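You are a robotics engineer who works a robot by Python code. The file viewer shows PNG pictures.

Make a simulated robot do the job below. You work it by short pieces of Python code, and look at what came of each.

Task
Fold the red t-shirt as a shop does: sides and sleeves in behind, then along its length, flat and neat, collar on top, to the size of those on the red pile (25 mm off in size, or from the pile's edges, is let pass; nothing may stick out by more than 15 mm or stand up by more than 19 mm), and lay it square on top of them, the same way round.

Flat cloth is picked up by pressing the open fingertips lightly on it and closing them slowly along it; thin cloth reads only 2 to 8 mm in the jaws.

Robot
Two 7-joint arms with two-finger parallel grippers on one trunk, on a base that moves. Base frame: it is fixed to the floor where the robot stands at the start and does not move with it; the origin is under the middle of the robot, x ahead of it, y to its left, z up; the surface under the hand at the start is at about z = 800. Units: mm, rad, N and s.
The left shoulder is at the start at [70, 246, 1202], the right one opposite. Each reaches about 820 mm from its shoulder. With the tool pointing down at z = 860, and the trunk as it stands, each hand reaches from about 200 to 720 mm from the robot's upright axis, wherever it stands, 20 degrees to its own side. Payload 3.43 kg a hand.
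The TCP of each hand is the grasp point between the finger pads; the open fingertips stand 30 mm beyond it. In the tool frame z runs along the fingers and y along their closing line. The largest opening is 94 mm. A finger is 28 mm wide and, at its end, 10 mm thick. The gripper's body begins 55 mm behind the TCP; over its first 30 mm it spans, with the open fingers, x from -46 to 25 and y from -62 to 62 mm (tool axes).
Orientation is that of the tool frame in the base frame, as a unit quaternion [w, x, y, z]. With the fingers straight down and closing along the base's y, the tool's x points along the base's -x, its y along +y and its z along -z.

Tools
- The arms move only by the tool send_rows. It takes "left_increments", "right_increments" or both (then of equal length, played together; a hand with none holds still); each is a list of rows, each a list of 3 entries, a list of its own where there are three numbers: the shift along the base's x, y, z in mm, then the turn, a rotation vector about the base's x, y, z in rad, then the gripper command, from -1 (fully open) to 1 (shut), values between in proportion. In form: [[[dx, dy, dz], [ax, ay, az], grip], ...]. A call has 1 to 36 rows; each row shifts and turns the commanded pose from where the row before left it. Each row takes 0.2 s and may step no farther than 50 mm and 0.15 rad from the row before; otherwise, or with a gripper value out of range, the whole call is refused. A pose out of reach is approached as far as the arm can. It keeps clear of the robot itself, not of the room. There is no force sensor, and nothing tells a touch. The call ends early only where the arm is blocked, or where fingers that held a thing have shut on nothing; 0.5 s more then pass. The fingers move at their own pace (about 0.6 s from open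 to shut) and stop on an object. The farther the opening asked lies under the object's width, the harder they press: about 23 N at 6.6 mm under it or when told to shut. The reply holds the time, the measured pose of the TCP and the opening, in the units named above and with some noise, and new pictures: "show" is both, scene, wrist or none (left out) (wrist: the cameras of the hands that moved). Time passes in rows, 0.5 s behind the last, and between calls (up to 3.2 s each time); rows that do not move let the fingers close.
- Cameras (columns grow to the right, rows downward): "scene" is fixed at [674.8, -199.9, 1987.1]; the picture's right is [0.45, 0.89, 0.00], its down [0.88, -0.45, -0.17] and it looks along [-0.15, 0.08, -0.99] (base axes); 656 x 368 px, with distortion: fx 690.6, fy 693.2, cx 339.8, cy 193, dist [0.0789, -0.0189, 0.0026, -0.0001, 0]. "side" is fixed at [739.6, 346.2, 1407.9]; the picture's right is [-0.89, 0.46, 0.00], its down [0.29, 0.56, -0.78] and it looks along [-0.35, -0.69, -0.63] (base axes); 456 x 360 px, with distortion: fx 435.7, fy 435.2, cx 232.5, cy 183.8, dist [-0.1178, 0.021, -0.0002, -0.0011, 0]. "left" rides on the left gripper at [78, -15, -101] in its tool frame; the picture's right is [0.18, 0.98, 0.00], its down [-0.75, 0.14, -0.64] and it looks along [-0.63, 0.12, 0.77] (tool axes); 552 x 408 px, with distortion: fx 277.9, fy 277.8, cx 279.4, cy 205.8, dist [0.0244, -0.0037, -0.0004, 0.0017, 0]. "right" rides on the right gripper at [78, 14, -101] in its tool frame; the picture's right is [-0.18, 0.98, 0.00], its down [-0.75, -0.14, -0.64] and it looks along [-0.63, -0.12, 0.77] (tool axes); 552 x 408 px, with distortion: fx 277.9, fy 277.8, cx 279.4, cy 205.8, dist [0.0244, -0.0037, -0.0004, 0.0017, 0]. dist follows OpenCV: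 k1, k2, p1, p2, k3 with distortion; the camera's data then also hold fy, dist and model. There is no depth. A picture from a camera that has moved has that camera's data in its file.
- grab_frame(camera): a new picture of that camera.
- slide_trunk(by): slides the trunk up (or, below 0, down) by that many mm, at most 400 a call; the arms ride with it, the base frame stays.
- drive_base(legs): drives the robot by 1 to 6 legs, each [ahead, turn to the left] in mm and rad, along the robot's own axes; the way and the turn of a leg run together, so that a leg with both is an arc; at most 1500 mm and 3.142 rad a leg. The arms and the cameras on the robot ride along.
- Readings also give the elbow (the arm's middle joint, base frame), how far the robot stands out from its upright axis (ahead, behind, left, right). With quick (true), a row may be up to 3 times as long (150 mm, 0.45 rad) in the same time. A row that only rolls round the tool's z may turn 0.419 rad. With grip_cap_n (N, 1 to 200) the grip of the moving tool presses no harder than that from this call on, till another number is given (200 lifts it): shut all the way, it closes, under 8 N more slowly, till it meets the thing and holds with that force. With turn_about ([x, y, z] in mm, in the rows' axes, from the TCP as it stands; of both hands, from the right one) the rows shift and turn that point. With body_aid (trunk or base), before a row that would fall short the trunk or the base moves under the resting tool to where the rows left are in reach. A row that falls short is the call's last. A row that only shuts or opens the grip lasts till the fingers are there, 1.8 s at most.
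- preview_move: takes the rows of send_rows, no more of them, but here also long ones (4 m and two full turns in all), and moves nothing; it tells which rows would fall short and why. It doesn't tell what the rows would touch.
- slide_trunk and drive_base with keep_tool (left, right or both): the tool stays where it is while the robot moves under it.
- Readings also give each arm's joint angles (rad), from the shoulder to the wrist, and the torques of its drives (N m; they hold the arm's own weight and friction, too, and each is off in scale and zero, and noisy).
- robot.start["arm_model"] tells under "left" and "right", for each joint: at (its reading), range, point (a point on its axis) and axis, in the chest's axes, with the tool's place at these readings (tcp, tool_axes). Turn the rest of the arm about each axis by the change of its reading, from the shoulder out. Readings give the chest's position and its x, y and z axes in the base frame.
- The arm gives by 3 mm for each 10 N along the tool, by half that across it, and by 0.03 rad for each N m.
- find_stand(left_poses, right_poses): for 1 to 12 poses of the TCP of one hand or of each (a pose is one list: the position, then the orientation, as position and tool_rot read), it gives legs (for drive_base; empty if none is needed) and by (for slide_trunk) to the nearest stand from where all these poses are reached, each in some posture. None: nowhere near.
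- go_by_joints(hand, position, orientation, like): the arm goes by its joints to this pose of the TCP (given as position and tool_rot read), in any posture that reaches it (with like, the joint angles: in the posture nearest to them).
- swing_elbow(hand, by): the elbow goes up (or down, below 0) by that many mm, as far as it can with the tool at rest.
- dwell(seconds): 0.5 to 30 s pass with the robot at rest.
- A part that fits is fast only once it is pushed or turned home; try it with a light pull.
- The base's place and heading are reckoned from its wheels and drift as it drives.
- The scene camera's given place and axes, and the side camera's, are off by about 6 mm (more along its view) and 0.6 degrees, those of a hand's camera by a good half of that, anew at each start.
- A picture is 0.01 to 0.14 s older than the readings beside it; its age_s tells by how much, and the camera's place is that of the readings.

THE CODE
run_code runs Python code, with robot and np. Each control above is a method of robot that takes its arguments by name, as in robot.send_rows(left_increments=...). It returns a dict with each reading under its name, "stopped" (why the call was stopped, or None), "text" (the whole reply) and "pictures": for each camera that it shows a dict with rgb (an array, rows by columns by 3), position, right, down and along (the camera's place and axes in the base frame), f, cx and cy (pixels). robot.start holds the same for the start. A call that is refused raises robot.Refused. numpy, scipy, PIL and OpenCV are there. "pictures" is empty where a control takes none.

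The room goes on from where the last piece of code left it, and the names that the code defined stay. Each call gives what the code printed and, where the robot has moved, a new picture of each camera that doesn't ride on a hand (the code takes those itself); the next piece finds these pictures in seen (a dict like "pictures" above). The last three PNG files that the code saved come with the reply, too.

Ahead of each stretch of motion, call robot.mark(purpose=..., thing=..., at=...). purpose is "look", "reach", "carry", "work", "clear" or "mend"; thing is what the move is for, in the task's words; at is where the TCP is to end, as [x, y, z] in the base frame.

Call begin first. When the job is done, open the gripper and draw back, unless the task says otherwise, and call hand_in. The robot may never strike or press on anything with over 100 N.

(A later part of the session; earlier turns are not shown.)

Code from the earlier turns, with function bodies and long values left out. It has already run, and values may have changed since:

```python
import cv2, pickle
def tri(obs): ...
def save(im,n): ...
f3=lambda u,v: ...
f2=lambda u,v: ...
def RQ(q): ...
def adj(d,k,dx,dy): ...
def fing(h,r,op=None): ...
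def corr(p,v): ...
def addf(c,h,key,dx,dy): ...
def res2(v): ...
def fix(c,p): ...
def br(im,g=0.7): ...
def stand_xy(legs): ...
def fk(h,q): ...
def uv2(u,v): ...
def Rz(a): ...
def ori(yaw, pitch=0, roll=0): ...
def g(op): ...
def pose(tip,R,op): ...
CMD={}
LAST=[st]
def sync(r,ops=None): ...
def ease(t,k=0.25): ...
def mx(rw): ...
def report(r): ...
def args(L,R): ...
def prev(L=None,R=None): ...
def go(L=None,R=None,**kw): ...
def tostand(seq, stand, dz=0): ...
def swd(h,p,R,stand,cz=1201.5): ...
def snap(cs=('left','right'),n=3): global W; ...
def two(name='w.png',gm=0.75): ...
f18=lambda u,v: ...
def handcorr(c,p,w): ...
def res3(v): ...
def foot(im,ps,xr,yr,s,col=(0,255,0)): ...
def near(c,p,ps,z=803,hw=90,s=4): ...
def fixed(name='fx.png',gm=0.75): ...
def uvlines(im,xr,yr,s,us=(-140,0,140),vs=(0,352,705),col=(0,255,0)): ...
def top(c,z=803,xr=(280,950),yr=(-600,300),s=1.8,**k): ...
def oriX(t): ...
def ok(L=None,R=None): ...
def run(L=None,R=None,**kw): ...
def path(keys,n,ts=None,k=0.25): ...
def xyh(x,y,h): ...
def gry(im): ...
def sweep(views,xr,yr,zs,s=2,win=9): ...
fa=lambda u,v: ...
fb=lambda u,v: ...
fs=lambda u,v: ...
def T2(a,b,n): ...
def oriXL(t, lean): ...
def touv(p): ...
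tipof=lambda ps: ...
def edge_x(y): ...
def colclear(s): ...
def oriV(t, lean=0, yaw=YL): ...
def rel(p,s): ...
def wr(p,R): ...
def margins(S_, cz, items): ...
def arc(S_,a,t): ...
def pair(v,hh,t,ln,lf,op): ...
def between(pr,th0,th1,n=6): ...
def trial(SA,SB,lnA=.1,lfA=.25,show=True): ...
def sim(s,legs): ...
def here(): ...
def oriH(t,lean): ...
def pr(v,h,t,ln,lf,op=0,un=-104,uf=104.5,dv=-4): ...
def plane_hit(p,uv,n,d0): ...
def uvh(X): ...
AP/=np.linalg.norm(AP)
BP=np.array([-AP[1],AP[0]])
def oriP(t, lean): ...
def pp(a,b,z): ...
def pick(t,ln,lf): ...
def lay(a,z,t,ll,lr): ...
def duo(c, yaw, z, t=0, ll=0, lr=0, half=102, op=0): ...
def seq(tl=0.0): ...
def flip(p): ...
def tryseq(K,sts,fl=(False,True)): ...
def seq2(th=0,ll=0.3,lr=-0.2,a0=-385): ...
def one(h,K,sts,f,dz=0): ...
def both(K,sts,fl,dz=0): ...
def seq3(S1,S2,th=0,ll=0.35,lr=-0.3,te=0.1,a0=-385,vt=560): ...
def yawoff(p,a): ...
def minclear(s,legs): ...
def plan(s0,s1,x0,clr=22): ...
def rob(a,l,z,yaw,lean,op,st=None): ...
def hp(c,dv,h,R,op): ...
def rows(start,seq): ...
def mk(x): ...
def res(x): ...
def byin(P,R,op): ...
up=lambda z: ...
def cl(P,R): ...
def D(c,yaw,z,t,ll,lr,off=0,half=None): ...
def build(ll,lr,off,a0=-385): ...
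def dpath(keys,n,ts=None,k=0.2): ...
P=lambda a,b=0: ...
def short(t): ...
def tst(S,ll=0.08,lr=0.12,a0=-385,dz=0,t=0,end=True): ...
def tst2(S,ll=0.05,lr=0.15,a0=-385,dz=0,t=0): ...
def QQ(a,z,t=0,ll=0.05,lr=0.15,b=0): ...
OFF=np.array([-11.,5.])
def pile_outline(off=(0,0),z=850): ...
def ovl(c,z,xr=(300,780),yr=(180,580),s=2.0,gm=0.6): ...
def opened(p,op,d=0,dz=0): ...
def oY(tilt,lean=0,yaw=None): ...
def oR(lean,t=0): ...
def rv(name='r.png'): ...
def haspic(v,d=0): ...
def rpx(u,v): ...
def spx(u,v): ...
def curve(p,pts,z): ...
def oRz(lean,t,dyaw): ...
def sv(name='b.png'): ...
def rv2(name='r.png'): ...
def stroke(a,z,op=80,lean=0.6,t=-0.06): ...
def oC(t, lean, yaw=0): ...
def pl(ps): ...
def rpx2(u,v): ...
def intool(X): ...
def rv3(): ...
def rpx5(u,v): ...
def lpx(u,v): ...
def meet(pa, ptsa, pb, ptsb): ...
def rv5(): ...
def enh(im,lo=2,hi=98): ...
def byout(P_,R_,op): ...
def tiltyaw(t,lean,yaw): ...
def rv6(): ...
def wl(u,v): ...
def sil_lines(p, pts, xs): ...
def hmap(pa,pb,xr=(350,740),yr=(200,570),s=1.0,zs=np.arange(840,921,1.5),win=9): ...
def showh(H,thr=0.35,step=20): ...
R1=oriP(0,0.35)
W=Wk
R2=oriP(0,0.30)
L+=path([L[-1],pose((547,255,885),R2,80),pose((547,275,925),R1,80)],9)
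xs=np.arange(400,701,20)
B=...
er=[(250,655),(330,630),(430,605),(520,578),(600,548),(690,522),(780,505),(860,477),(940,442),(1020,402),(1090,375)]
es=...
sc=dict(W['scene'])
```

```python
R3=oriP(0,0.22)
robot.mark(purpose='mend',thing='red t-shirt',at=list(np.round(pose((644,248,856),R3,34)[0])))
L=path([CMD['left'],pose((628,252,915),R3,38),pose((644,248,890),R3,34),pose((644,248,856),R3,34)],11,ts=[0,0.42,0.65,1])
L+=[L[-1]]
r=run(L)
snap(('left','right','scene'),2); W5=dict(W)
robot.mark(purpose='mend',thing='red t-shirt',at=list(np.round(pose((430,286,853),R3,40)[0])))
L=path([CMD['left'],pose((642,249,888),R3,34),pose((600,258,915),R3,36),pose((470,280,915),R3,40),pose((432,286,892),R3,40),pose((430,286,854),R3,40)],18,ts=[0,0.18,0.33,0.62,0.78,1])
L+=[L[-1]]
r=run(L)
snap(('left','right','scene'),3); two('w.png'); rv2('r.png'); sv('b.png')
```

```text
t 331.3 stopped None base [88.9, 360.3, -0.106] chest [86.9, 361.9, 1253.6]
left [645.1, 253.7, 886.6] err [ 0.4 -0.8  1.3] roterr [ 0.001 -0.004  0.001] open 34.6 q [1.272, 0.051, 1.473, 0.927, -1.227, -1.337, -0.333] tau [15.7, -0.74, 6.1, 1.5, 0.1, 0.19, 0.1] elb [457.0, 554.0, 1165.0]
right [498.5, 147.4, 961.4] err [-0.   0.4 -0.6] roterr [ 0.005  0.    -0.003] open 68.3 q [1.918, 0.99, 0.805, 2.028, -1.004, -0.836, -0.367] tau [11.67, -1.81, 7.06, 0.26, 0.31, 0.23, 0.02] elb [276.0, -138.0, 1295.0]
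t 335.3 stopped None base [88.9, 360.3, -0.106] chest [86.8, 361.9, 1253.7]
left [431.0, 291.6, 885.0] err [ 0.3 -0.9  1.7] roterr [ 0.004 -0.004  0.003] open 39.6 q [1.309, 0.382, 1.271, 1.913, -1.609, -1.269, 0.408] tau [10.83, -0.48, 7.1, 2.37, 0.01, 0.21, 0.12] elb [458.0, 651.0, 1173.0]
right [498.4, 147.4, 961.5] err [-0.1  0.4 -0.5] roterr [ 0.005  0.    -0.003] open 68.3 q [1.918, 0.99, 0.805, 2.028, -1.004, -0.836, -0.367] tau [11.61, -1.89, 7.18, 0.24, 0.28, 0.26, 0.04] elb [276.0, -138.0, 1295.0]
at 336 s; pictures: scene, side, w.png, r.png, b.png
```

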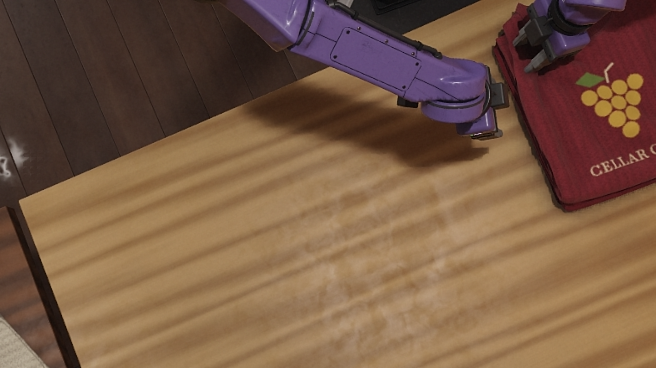

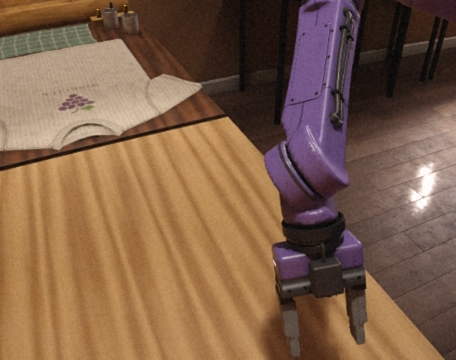

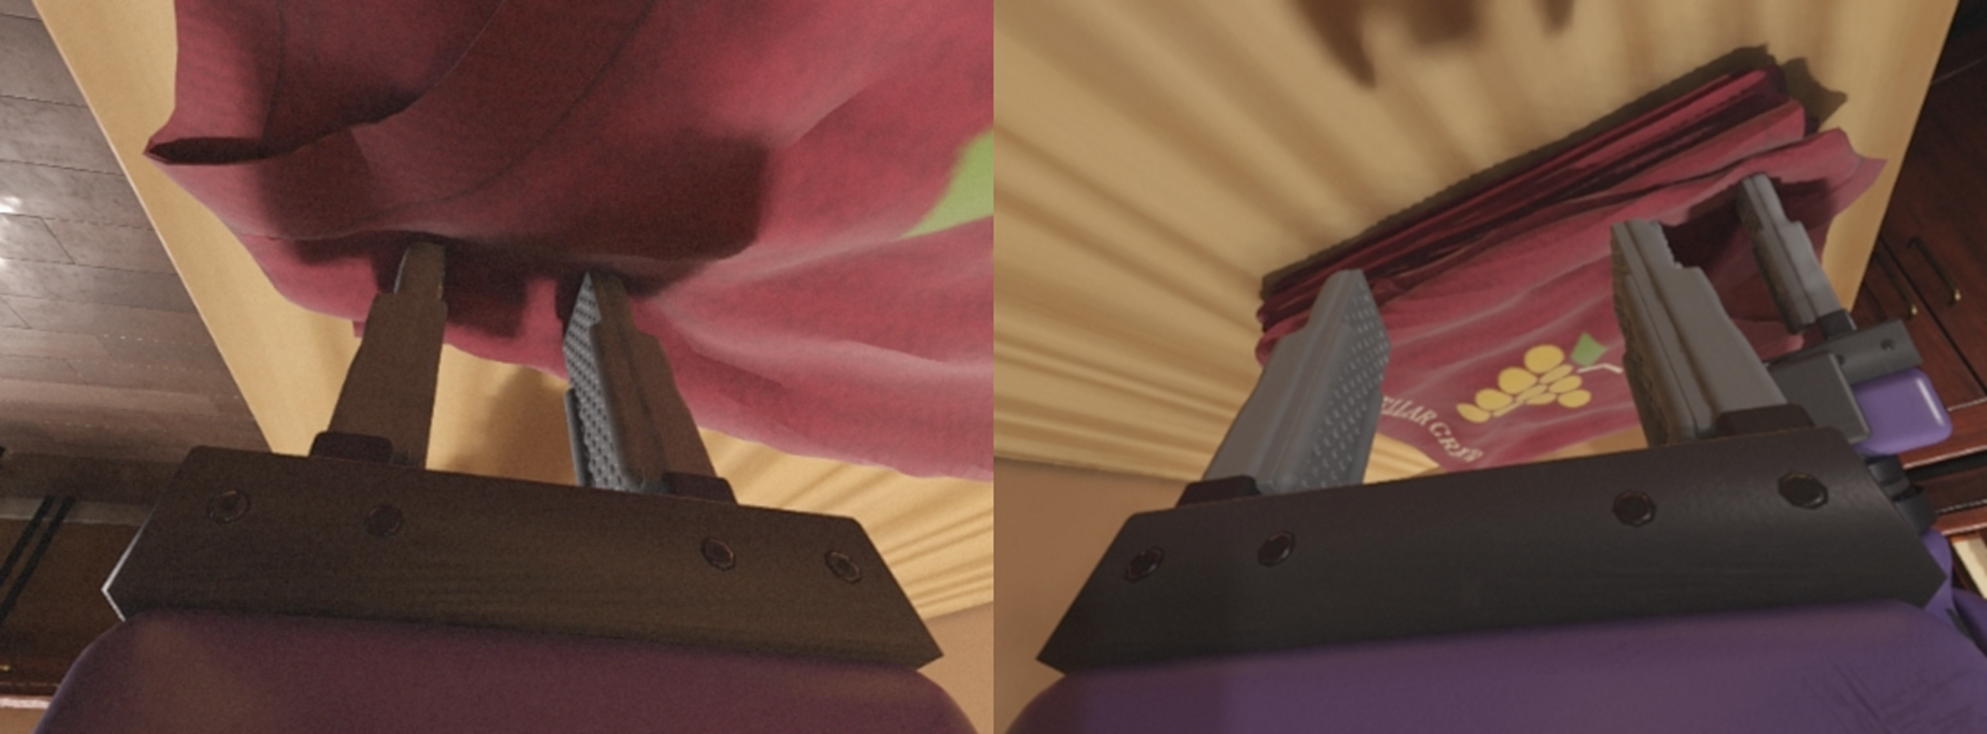

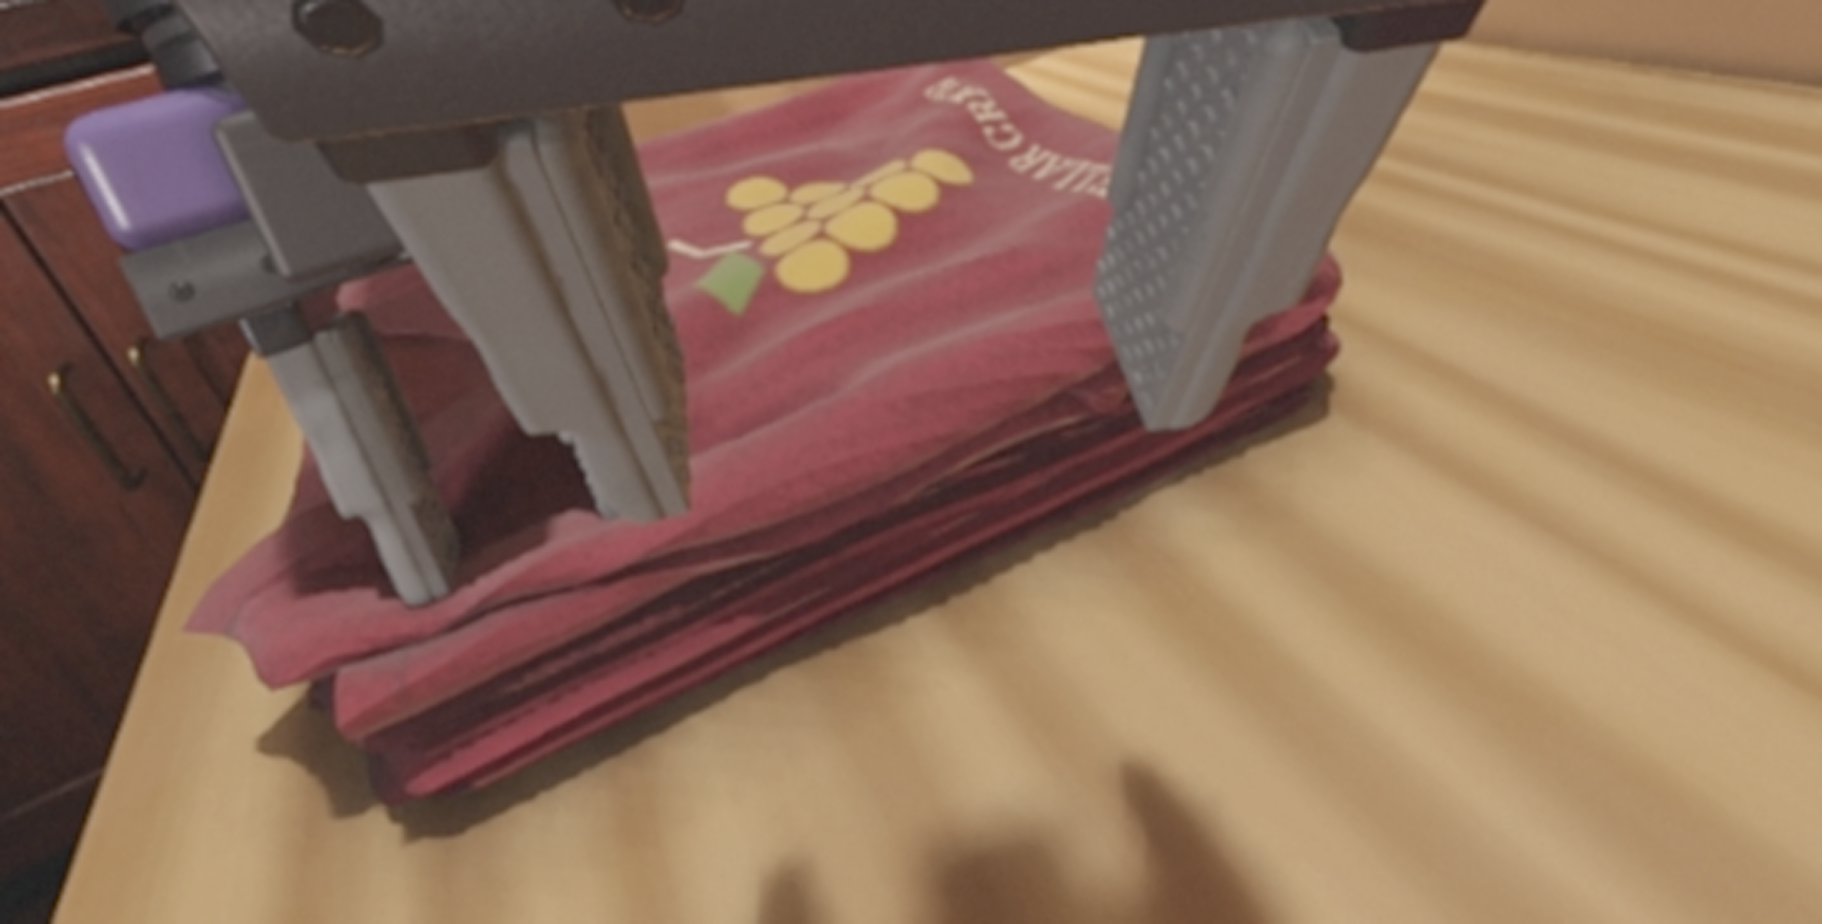

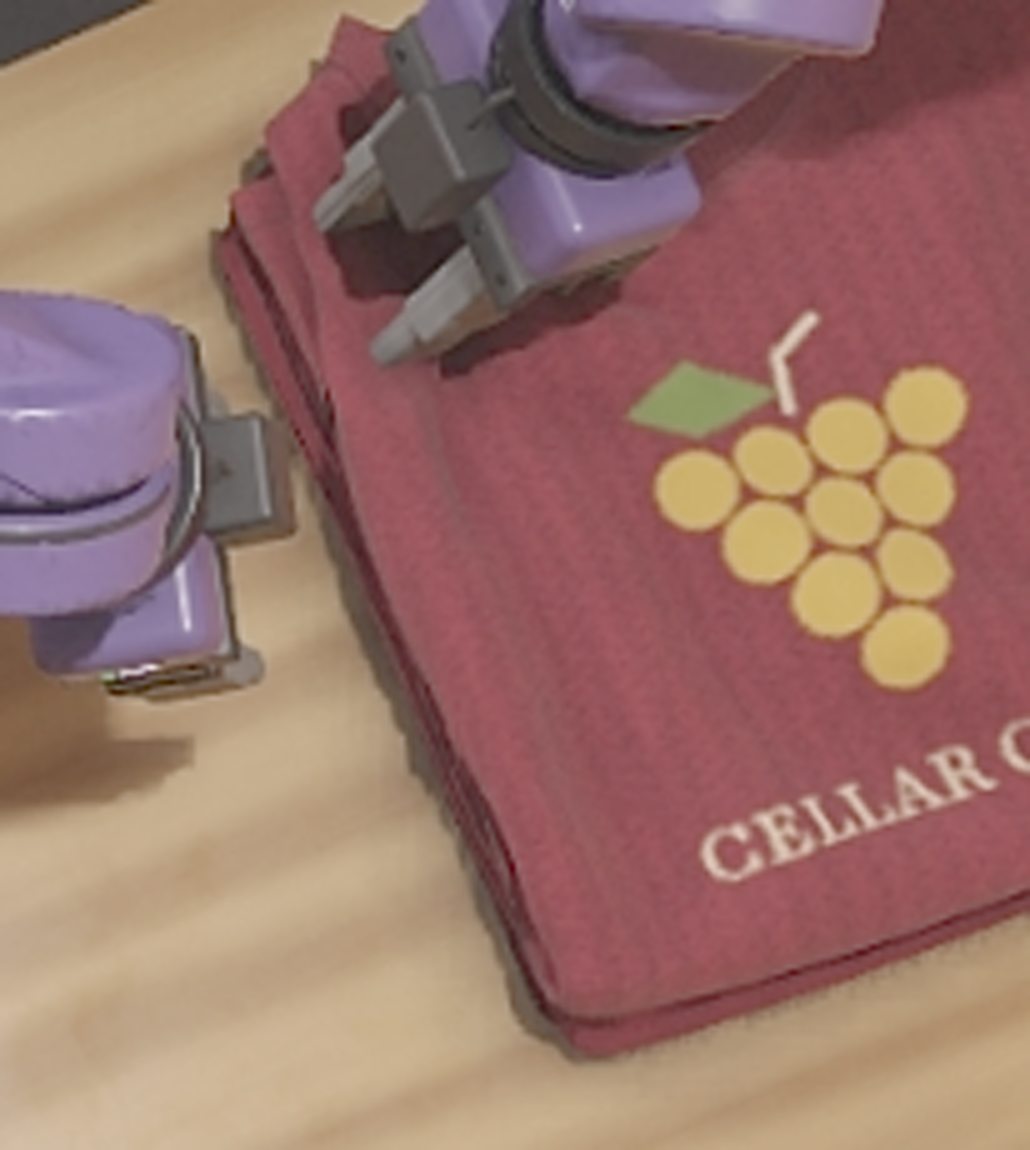

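```python
Ra=oriP(0,0.0)
robot.mark(purpose='look',thing='red t-shirt',at=list(np.round(pose((520,420,1020),Ra,90)[0])))
L=path([CMD['left'],pose((431,288,890),R3,42),pose((470,340,965),oriP(0,0.1),70),pose((520,420,1020),Ra,90)],13,ts=[0,0.27,0.62,1])
r=run(L)
snap(('left','right','scene'),6); WA=dict(W); two('w.png'); sv('b.png'); save(ovl('left',865,s=2.4),'o.png')
```

```text
t 339.4 stopped None base [88.9, 360.3, -0.106] chest [87.0, 361.9, 1254.3]
left [521.1, 419.4, 1051.0] err [ 1.1 -0.6  1. ] roterr [ 0.003 -0.003  0.003] open 90.4 q [1.716, 0.719, 1.382, 2.028, -0.984, -1.735, 0.257] tau [13.15, -0.07, 8.02, -0.72, 0.02, -0.07, 0.08] elb [436.0, 741.0, 1283.0]
right [498.5, 147.4, 961.4] err [-0.   0.4 -0.6] roterr [ 0.005  0.    -0.003] open 68.3 q [1.916, 0.988, 0.805, 2.026, -1.004, -0.834, -0.368] tau [12.26, -2.22, 6.94, 0.28, 0.31, 0.27, 0.04] elb [277.0, -138.0, 1295.0]
at 339 s; pictures: scene, side, w.png, b.png, o.png
```

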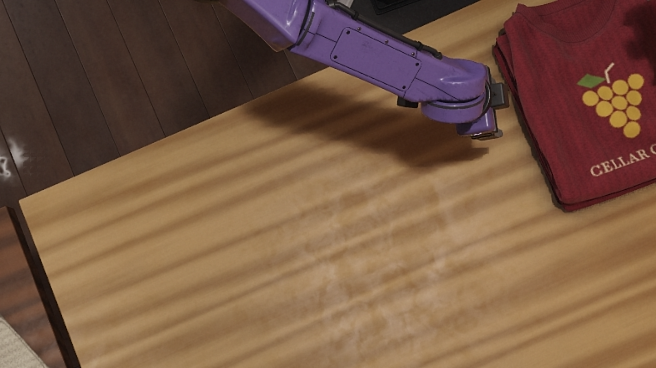

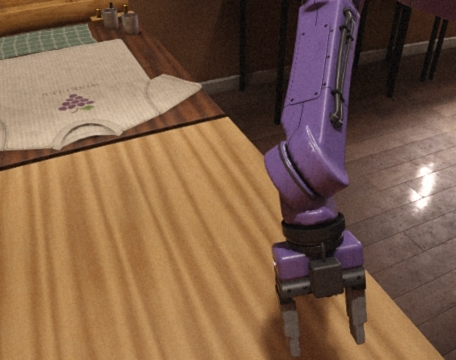

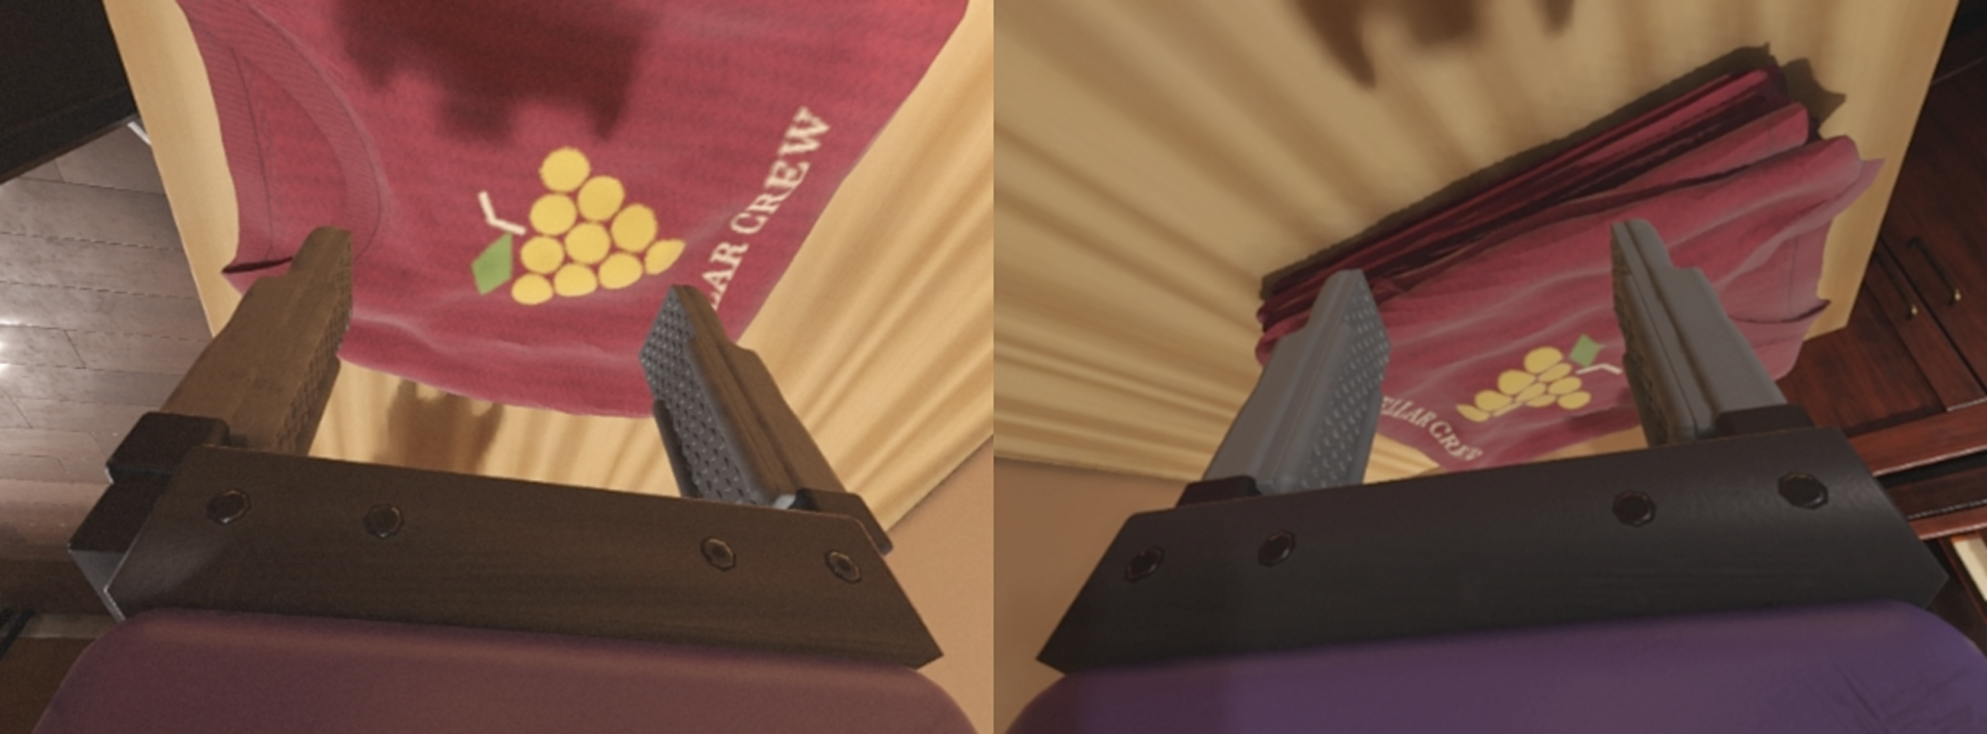

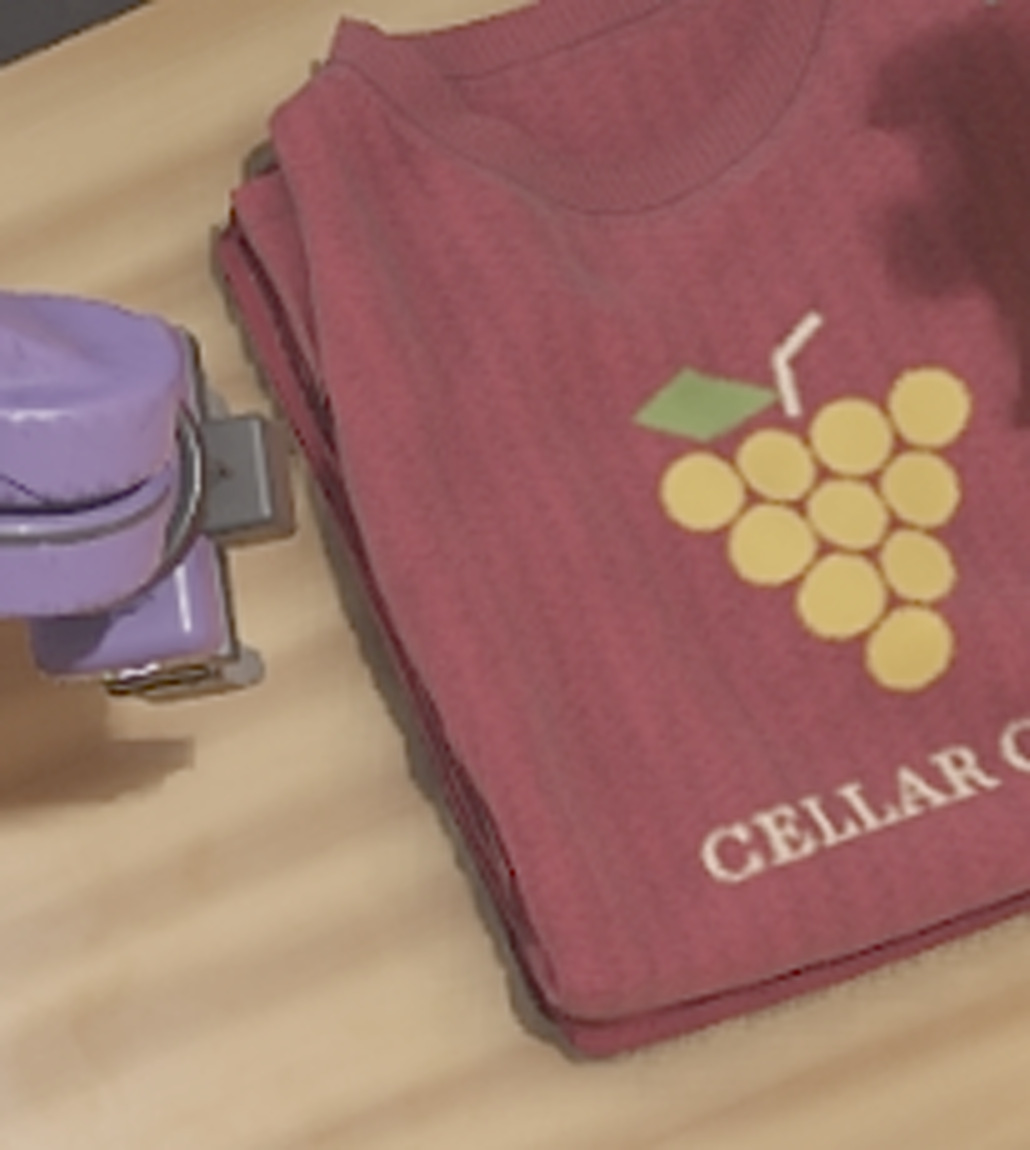

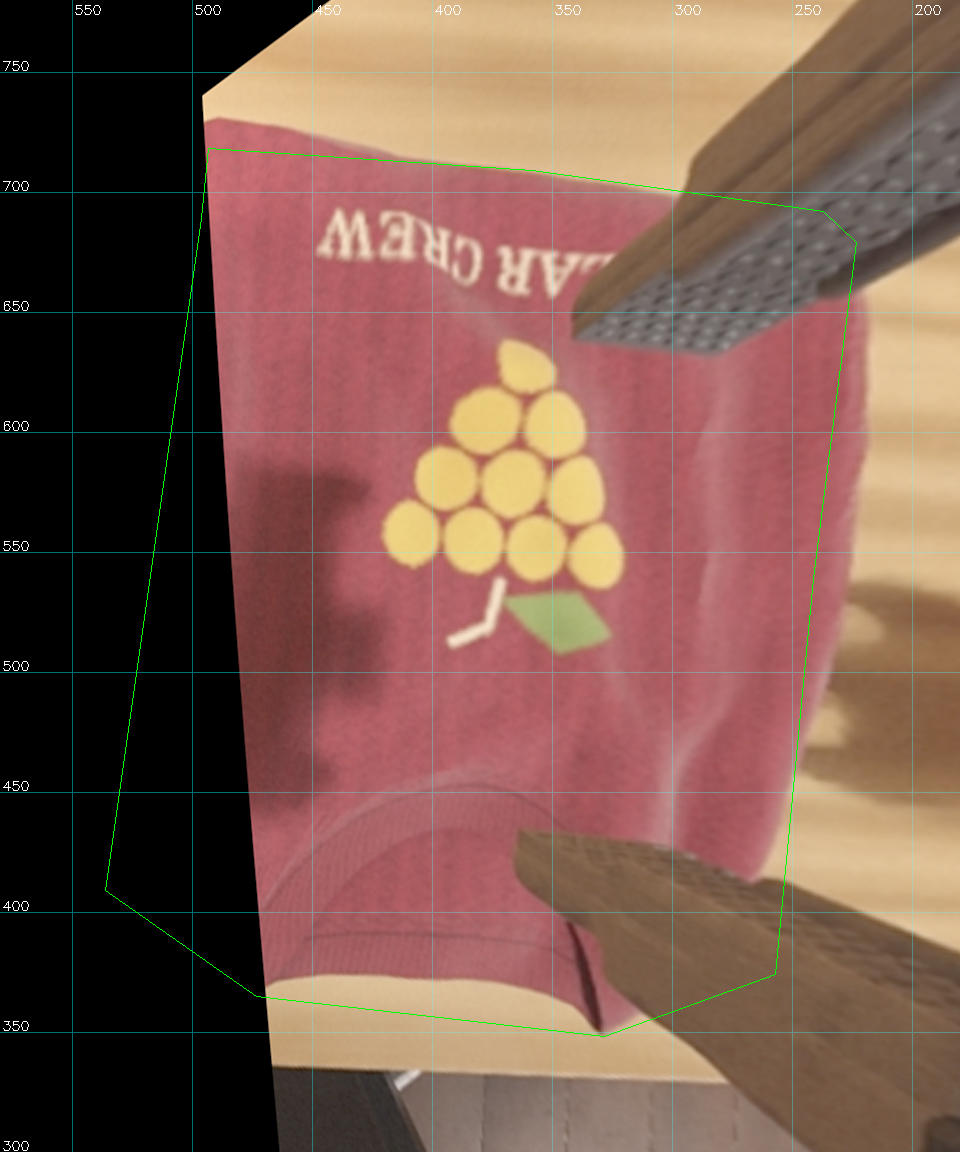

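```python
robot.mark(purpose='look',thing='red t-shirt',at=list(np.round(pose((522,500,1030),Ra,90)[0])))
L=path([CMD['left'],pose((522,500,1030),Ra,90)],5)
r=run(L)
snap(('left','right','scene'),8); WB=dict(W); two('w.png'); save(ovl('left',862,xr=(300,780),yr=(180,600),s=2.4),'o.png')
H=hmap(WA['left'],WB['left']); showh(H,step=15)
```

```text
t 340.9 stopped None base [88.9, 360.3, -0.106] chest [87.0, 362.0, 1253.7]
left [522.4, 499.0, 1061.0] err [ 0.4 -1.   1. ] roterr [ 0.001 -0.004  0.003] open 90.4 q [1.751, 0.995, 1.372, 2.145, -0.965, -1.782, 0.12] tau [11.6, 0.36, 7.71, -0.47, 0.12, -0.09, -0.01] elb [387.0, 804.9, 1281.0]
right [498.5, 147.5, 961.5] err [-0.   0.5 -0.5] roterr [ 0.005  0.    -0.003] open 68.3 q [1.918, 0.99, 0.805, 2.028, -1.004, -0.836, -0.367] tau [12.22, -2.43, 7.09, 0.21, 0.26, 0.27, 0.1] elb [276.0, -138.0, 1295.0]
   x 550 535 520 505 490 475 460 445 430 415 400 385 370 355 340 325 310 295 280 265 250 235 220 205
 720   .   .   .   .   .   .   .   .  94   .  67   .   .   .   .   .   .   .   .   .   .   .   .   .
 705   .   .   .   .  92  92  91   .   .  79  74  73  68   .   .   .  53   .   .   .  44   .   .   .
 690   .   .   .   .  88  91  91  89  85  82  80   .   .   .   .   .   .   .   . 101   .   .   .   .
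 675   .   .   .   .  83  85  86   .  85   .  44   .   .   .   .   .   .   .   .   .   .   .   .   .
 660   .   .   .   .  80  82  80  80  85   .   .   .   .   .  40   .   .   .   .   .   .  85   .   .
 645   .   .   .   .  80  80  79  77  74   .   .   .  76  59   .   .   .   .   .   .  73  68  71  70
 630   .   .   .   .  80  79  77  76  76  74  76  82  77  70  65  65  65  73  65  61  71  71   .   .
 615   .   .   .   .   .  76  74  76  77  76  76  79  80  76  70  67  68  71  68  65  73  73   .   .
 600   .   .   .   .   .  76  76  77  80  79  76  77  80  79  74  70  70  71  68  67  71  73  68  67
 585   .   .   .   .   .  79  76  79  82  79  76  77  80  80   .  71  70  71  70  70  74  74   .   .
 570   .   .   .   .   .  76  76  82  83  79  77  77  77  79  76  73  71  73  70  70  74  73  65   .
 555   .   .   .   .   .  76  77  83  82  80  77  76  76  76  76  73  73  74  71  70  73  71   .   .
 540   .   .   .   .   .  79  80  85  82  80  79  76  76  76  74  71  71  74  73  73  73  71   .   .
 525   .   .   .   .   .  80  83  85  83  80  79  76   .   .   .  70  71  73  71  71  70  65   .  62
 510   .   .   .   .   .   .  85  86  85  80  79  76  74   .  74  71  71  73  71  70  70  65   .   .
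 495   .   .   .   .   .   .  86  85  83  80  79  76  76  76  77  76  74  74  73  70  67  67  59  58
 480   .   .   .   .   .  46  86  40  80  79  77  76  74  76  77  77  76  73  71  68  64   .   .  53
 465   .   .   .   .   .  40 119  83  80  79  77  74  73  71  74  77  76  71  70  68  68  65  56  53
 450   .   .   .   .   .  79   .  80  77  74  71  70  67  67  70  76  74  71  70  68   .   .  55  43
 435   .   .   .   .   .   .  77  76   .  70  64  61  61   .  70   .  73  68  70  68   .   .  52  41
 420   .   .   .   .   .   .  73   .   .   .   .   .   .   .   .   .   . 112 103   .   .   .   .   .
 405   .   .   .   .   .   .  71  68   .   .   .   .   .  67   .   .   .   .   .   .  73  59   .  70
 390   .   .   .   .   .   .  70  68  65  85   .   .   .   .   .   .  49  41  52  44   .   .   .  59
 375   .   .   .   .   .   .   .   .  65  67   .  70   .  83   .   .   .   .   .   .   .   .   . 101
 360   .   .   .   .   .   .   .   .   .   .   .   .   .   .   .   .  70   .   .   .   .   .   . 100
at 341 s; pictures: scene, side, w.png, o.png
```

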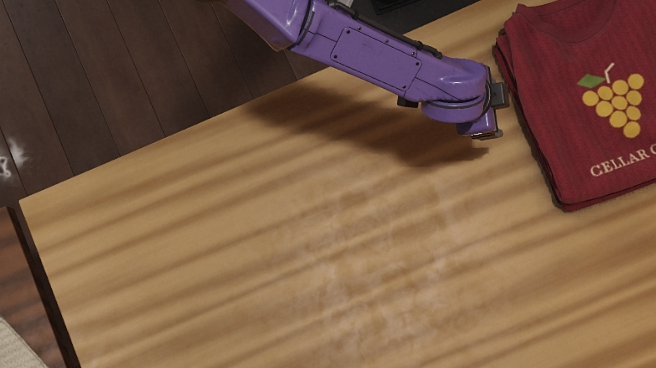

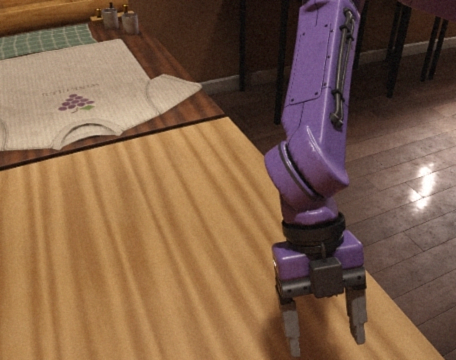

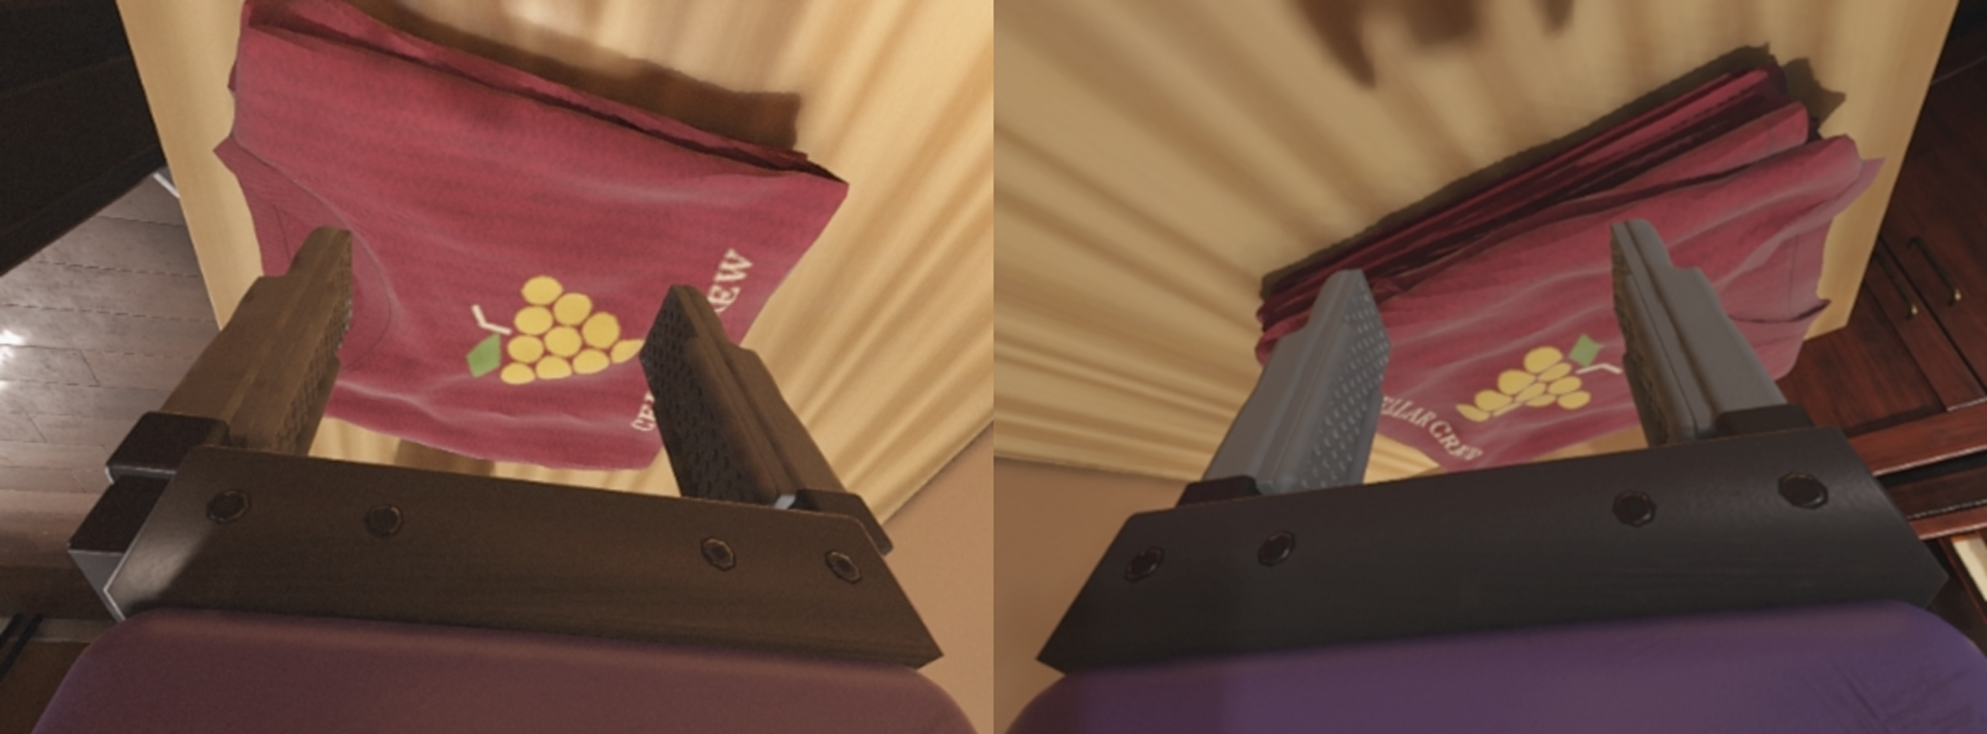

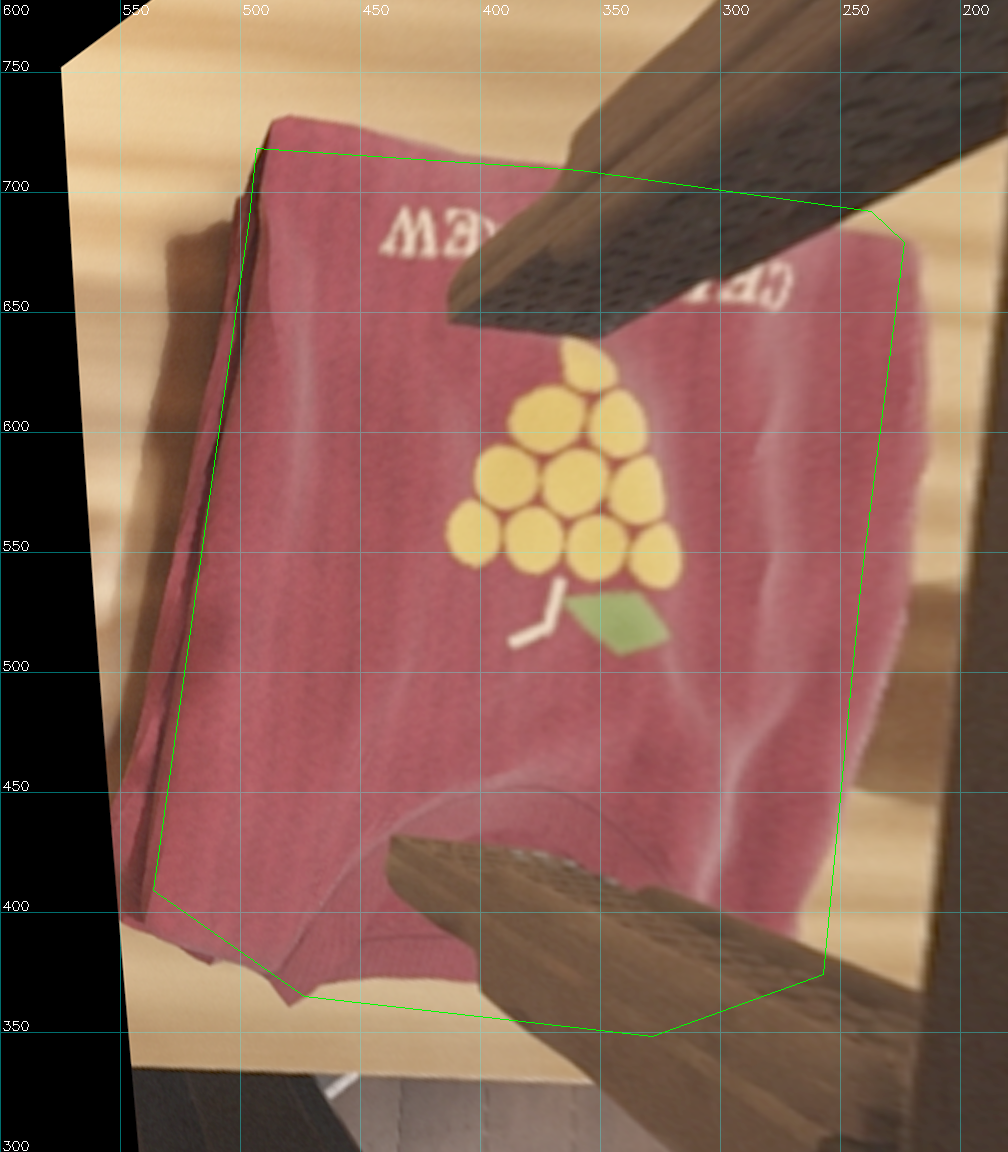

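```python
p=WB['left']
def ab(P): P=np.array(P); return np.round([P[:2]@AP,P[:2]@BP],1)
print('pile',[tuple(ab(q)) for q in pile_outline(OFF)])
save(cv2.resize(br(p['rgb'][0:130,100:500],0.6),None,fx=4.7,fy=4.7,interpolation=cv2.INTER_CUBIC),'l.png')
print(p['position'])
for z in (845,855,865):
    print(z,[tuple(ab(plane_hit(p,wl(*u),np.array([0,0,1.]),z))) for u in [(246,8),(340,0),(400,22),(470,45),(540,72),(620,100),(700,125),(800,153)]])
for z in (865,875,885):
    print('up',z,[tuple(ab(plane_hit(p,wl(*u),np.array([0,0,1.]),z))) for u in [(243,25),(340,44),(400,60),(470,80),(540,103),(620,128),(700,153),(780,172),(845,183)]])
for i,r in enumerate(LAST):
    if r['left_position'][1]>500: print(i,r['clock'],r['left_position'],r['left_elbow'],np.round(RQ(r['left_tool_rot']).apply([78,-15,-101])+r['left_position']))
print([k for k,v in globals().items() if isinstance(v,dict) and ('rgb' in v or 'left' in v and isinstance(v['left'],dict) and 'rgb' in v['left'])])
```

```text
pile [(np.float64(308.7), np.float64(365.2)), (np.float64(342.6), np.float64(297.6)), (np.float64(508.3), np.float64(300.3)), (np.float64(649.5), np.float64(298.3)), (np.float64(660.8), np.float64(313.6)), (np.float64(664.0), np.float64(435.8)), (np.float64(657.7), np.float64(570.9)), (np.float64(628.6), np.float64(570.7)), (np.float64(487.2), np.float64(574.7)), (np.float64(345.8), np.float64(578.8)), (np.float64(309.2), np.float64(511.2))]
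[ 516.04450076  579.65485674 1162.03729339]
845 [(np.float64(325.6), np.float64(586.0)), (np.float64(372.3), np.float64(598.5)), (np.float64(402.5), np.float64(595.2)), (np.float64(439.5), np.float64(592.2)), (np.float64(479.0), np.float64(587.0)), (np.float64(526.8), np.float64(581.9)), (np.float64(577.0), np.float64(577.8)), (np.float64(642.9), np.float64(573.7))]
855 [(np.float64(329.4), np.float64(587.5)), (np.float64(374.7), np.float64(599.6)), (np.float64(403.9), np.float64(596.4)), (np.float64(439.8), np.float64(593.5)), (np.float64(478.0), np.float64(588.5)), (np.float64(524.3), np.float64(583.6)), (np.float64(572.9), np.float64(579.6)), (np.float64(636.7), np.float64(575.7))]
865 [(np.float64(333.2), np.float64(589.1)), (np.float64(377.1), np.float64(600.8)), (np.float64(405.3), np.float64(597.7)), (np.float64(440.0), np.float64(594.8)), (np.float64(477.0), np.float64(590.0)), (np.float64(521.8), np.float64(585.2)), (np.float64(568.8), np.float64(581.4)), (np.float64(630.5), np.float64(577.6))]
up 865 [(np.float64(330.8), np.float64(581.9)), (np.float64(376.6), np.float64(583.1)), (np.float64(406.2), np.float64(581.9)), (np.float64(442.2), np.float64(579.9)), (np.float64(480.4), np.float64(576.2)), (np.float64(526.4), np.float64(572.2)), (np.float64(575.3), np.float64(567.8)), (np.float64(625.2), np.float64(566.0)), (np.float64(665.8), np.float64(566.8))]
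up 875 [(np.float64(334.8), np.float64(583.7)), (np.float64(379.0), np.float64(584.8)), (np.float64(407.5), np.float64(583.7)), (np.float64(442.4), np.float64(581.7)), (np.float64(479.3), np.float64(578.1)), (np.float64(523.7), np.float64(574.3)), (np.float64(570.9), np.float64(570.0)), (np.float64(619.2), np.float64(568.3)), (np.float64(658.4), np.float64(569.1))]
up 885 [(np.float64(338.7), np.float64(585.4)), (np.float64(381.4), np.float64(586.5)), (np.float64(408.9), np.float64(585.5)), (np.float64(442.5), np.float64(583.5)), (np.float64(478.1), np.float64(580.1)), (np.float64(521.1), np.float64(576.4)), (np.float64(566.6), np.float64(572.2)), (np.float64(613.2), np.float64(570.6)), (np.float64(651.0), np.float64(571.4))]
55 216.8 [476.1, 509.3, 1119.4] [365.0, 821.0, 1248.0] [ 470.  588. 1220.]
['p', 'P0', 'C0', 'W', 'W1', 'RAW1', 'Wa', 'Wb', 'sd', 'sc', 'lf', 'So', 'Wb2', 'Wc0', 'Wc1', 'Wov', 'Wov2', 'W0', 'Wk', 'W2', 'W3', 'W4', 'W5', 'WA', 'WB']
at 341 s; pictures: l.png
```

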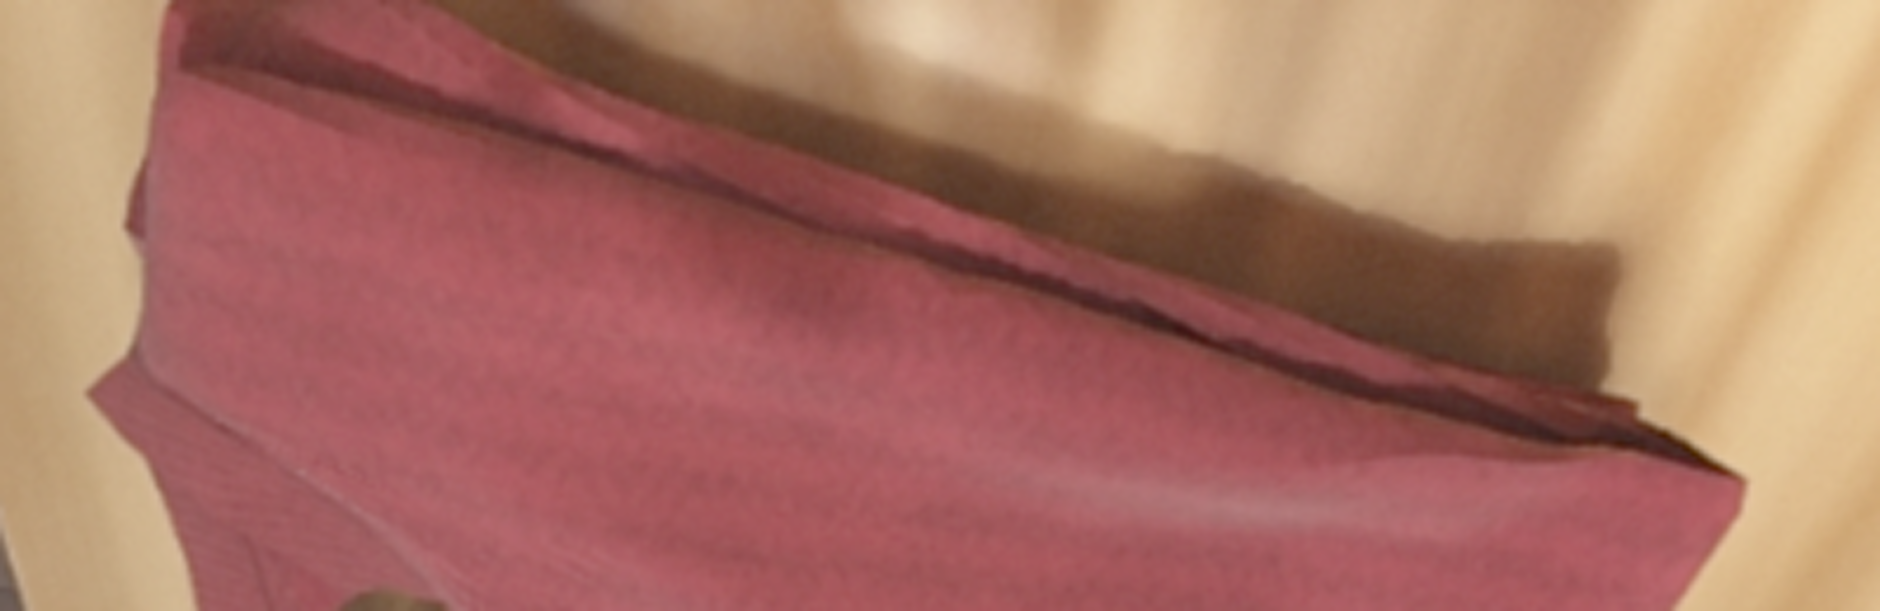

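```python
ims=[]
for n in ['P0','Wa','Wb','Wb2','Wc0','Wc1','Wov','Wov2']:
    d=globals()[n]
    for c in('left','right'):
        if c in d and isinstance(d[c],dict) and 'rgb' in d[c]:
            print(n,c,np.round(d[c]['position']),np.round(d[c]['along'],2)); ims.append(br(np.asarray(d[c]['rgb']).astype(np.uint8),0.7))
while len(ims)%4: ims.append(np.zeros_like(ims[0]))
save(np.vstack([np.hstack(ims[i:i+4]) for i in range(0,len(ims),4)]),'m.png')
```

```text
P0 left [ 343.   42. 1174.] [ 0.63  0.12 -0.77]
P0 right [ 290. -276. 1135.] [ 0.63 -0.12 -0.77]
Wa left [ 369.  419. 1069.] [ 0.6  -0.33 -0.73]
Wa right [446. 135. 911.] [ 0.13  0.96 -0.26]
Wb left [515. -39. 968.] [ 0.64  0.09 -0.76]
Wb2 left [ 369.  419. 1068.] [ 0.6  -0.33 -0.73]
Wb2 right [445. 126. 999.] [ 0.13  0.96 -0.27]
Wc0 left [ 429.  478. 1092.] [ 0.59 -0.4  -0.7 ]
Wc0 right [462. 276. 996.] [ 0.63 -0.11 -0.77]
Wc1 left [ 429.  478. 1092.] [ 0.59 -0.4  -0.7 ]
Wc1 right [462. 275. 974.] [ 0.63 -0.11 -0.77]
Wov left [ 514.  581. 1207.] [ 0.05 -0.64 -0.76]
Wov right [ 454.   45. 1021.] [ 0.37  0.82 -0.43]
Wov2 left [ 543.  560. 1175.] [ 0.05 -0.7  -0.71]
at 341 s; pictures: none, as the robot has not moved
```

View /tmp/m.png

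```text
The path /tmp/m.png does not exist. Please provide a valid path.
```

```python
M=np.vstack([np.hstack(ims[i:i+4]) for i in range(0,len(ims),4)])
print(M.shape,M.dtype)
save(cv2.resize(M,None,fx=0.85,fy=0.85,interpolation=cv2.INTER_AREA),'m2.png')
```

```text
(1632, 2208, 3) uint8
at 341 s; pictures: m2.png
```

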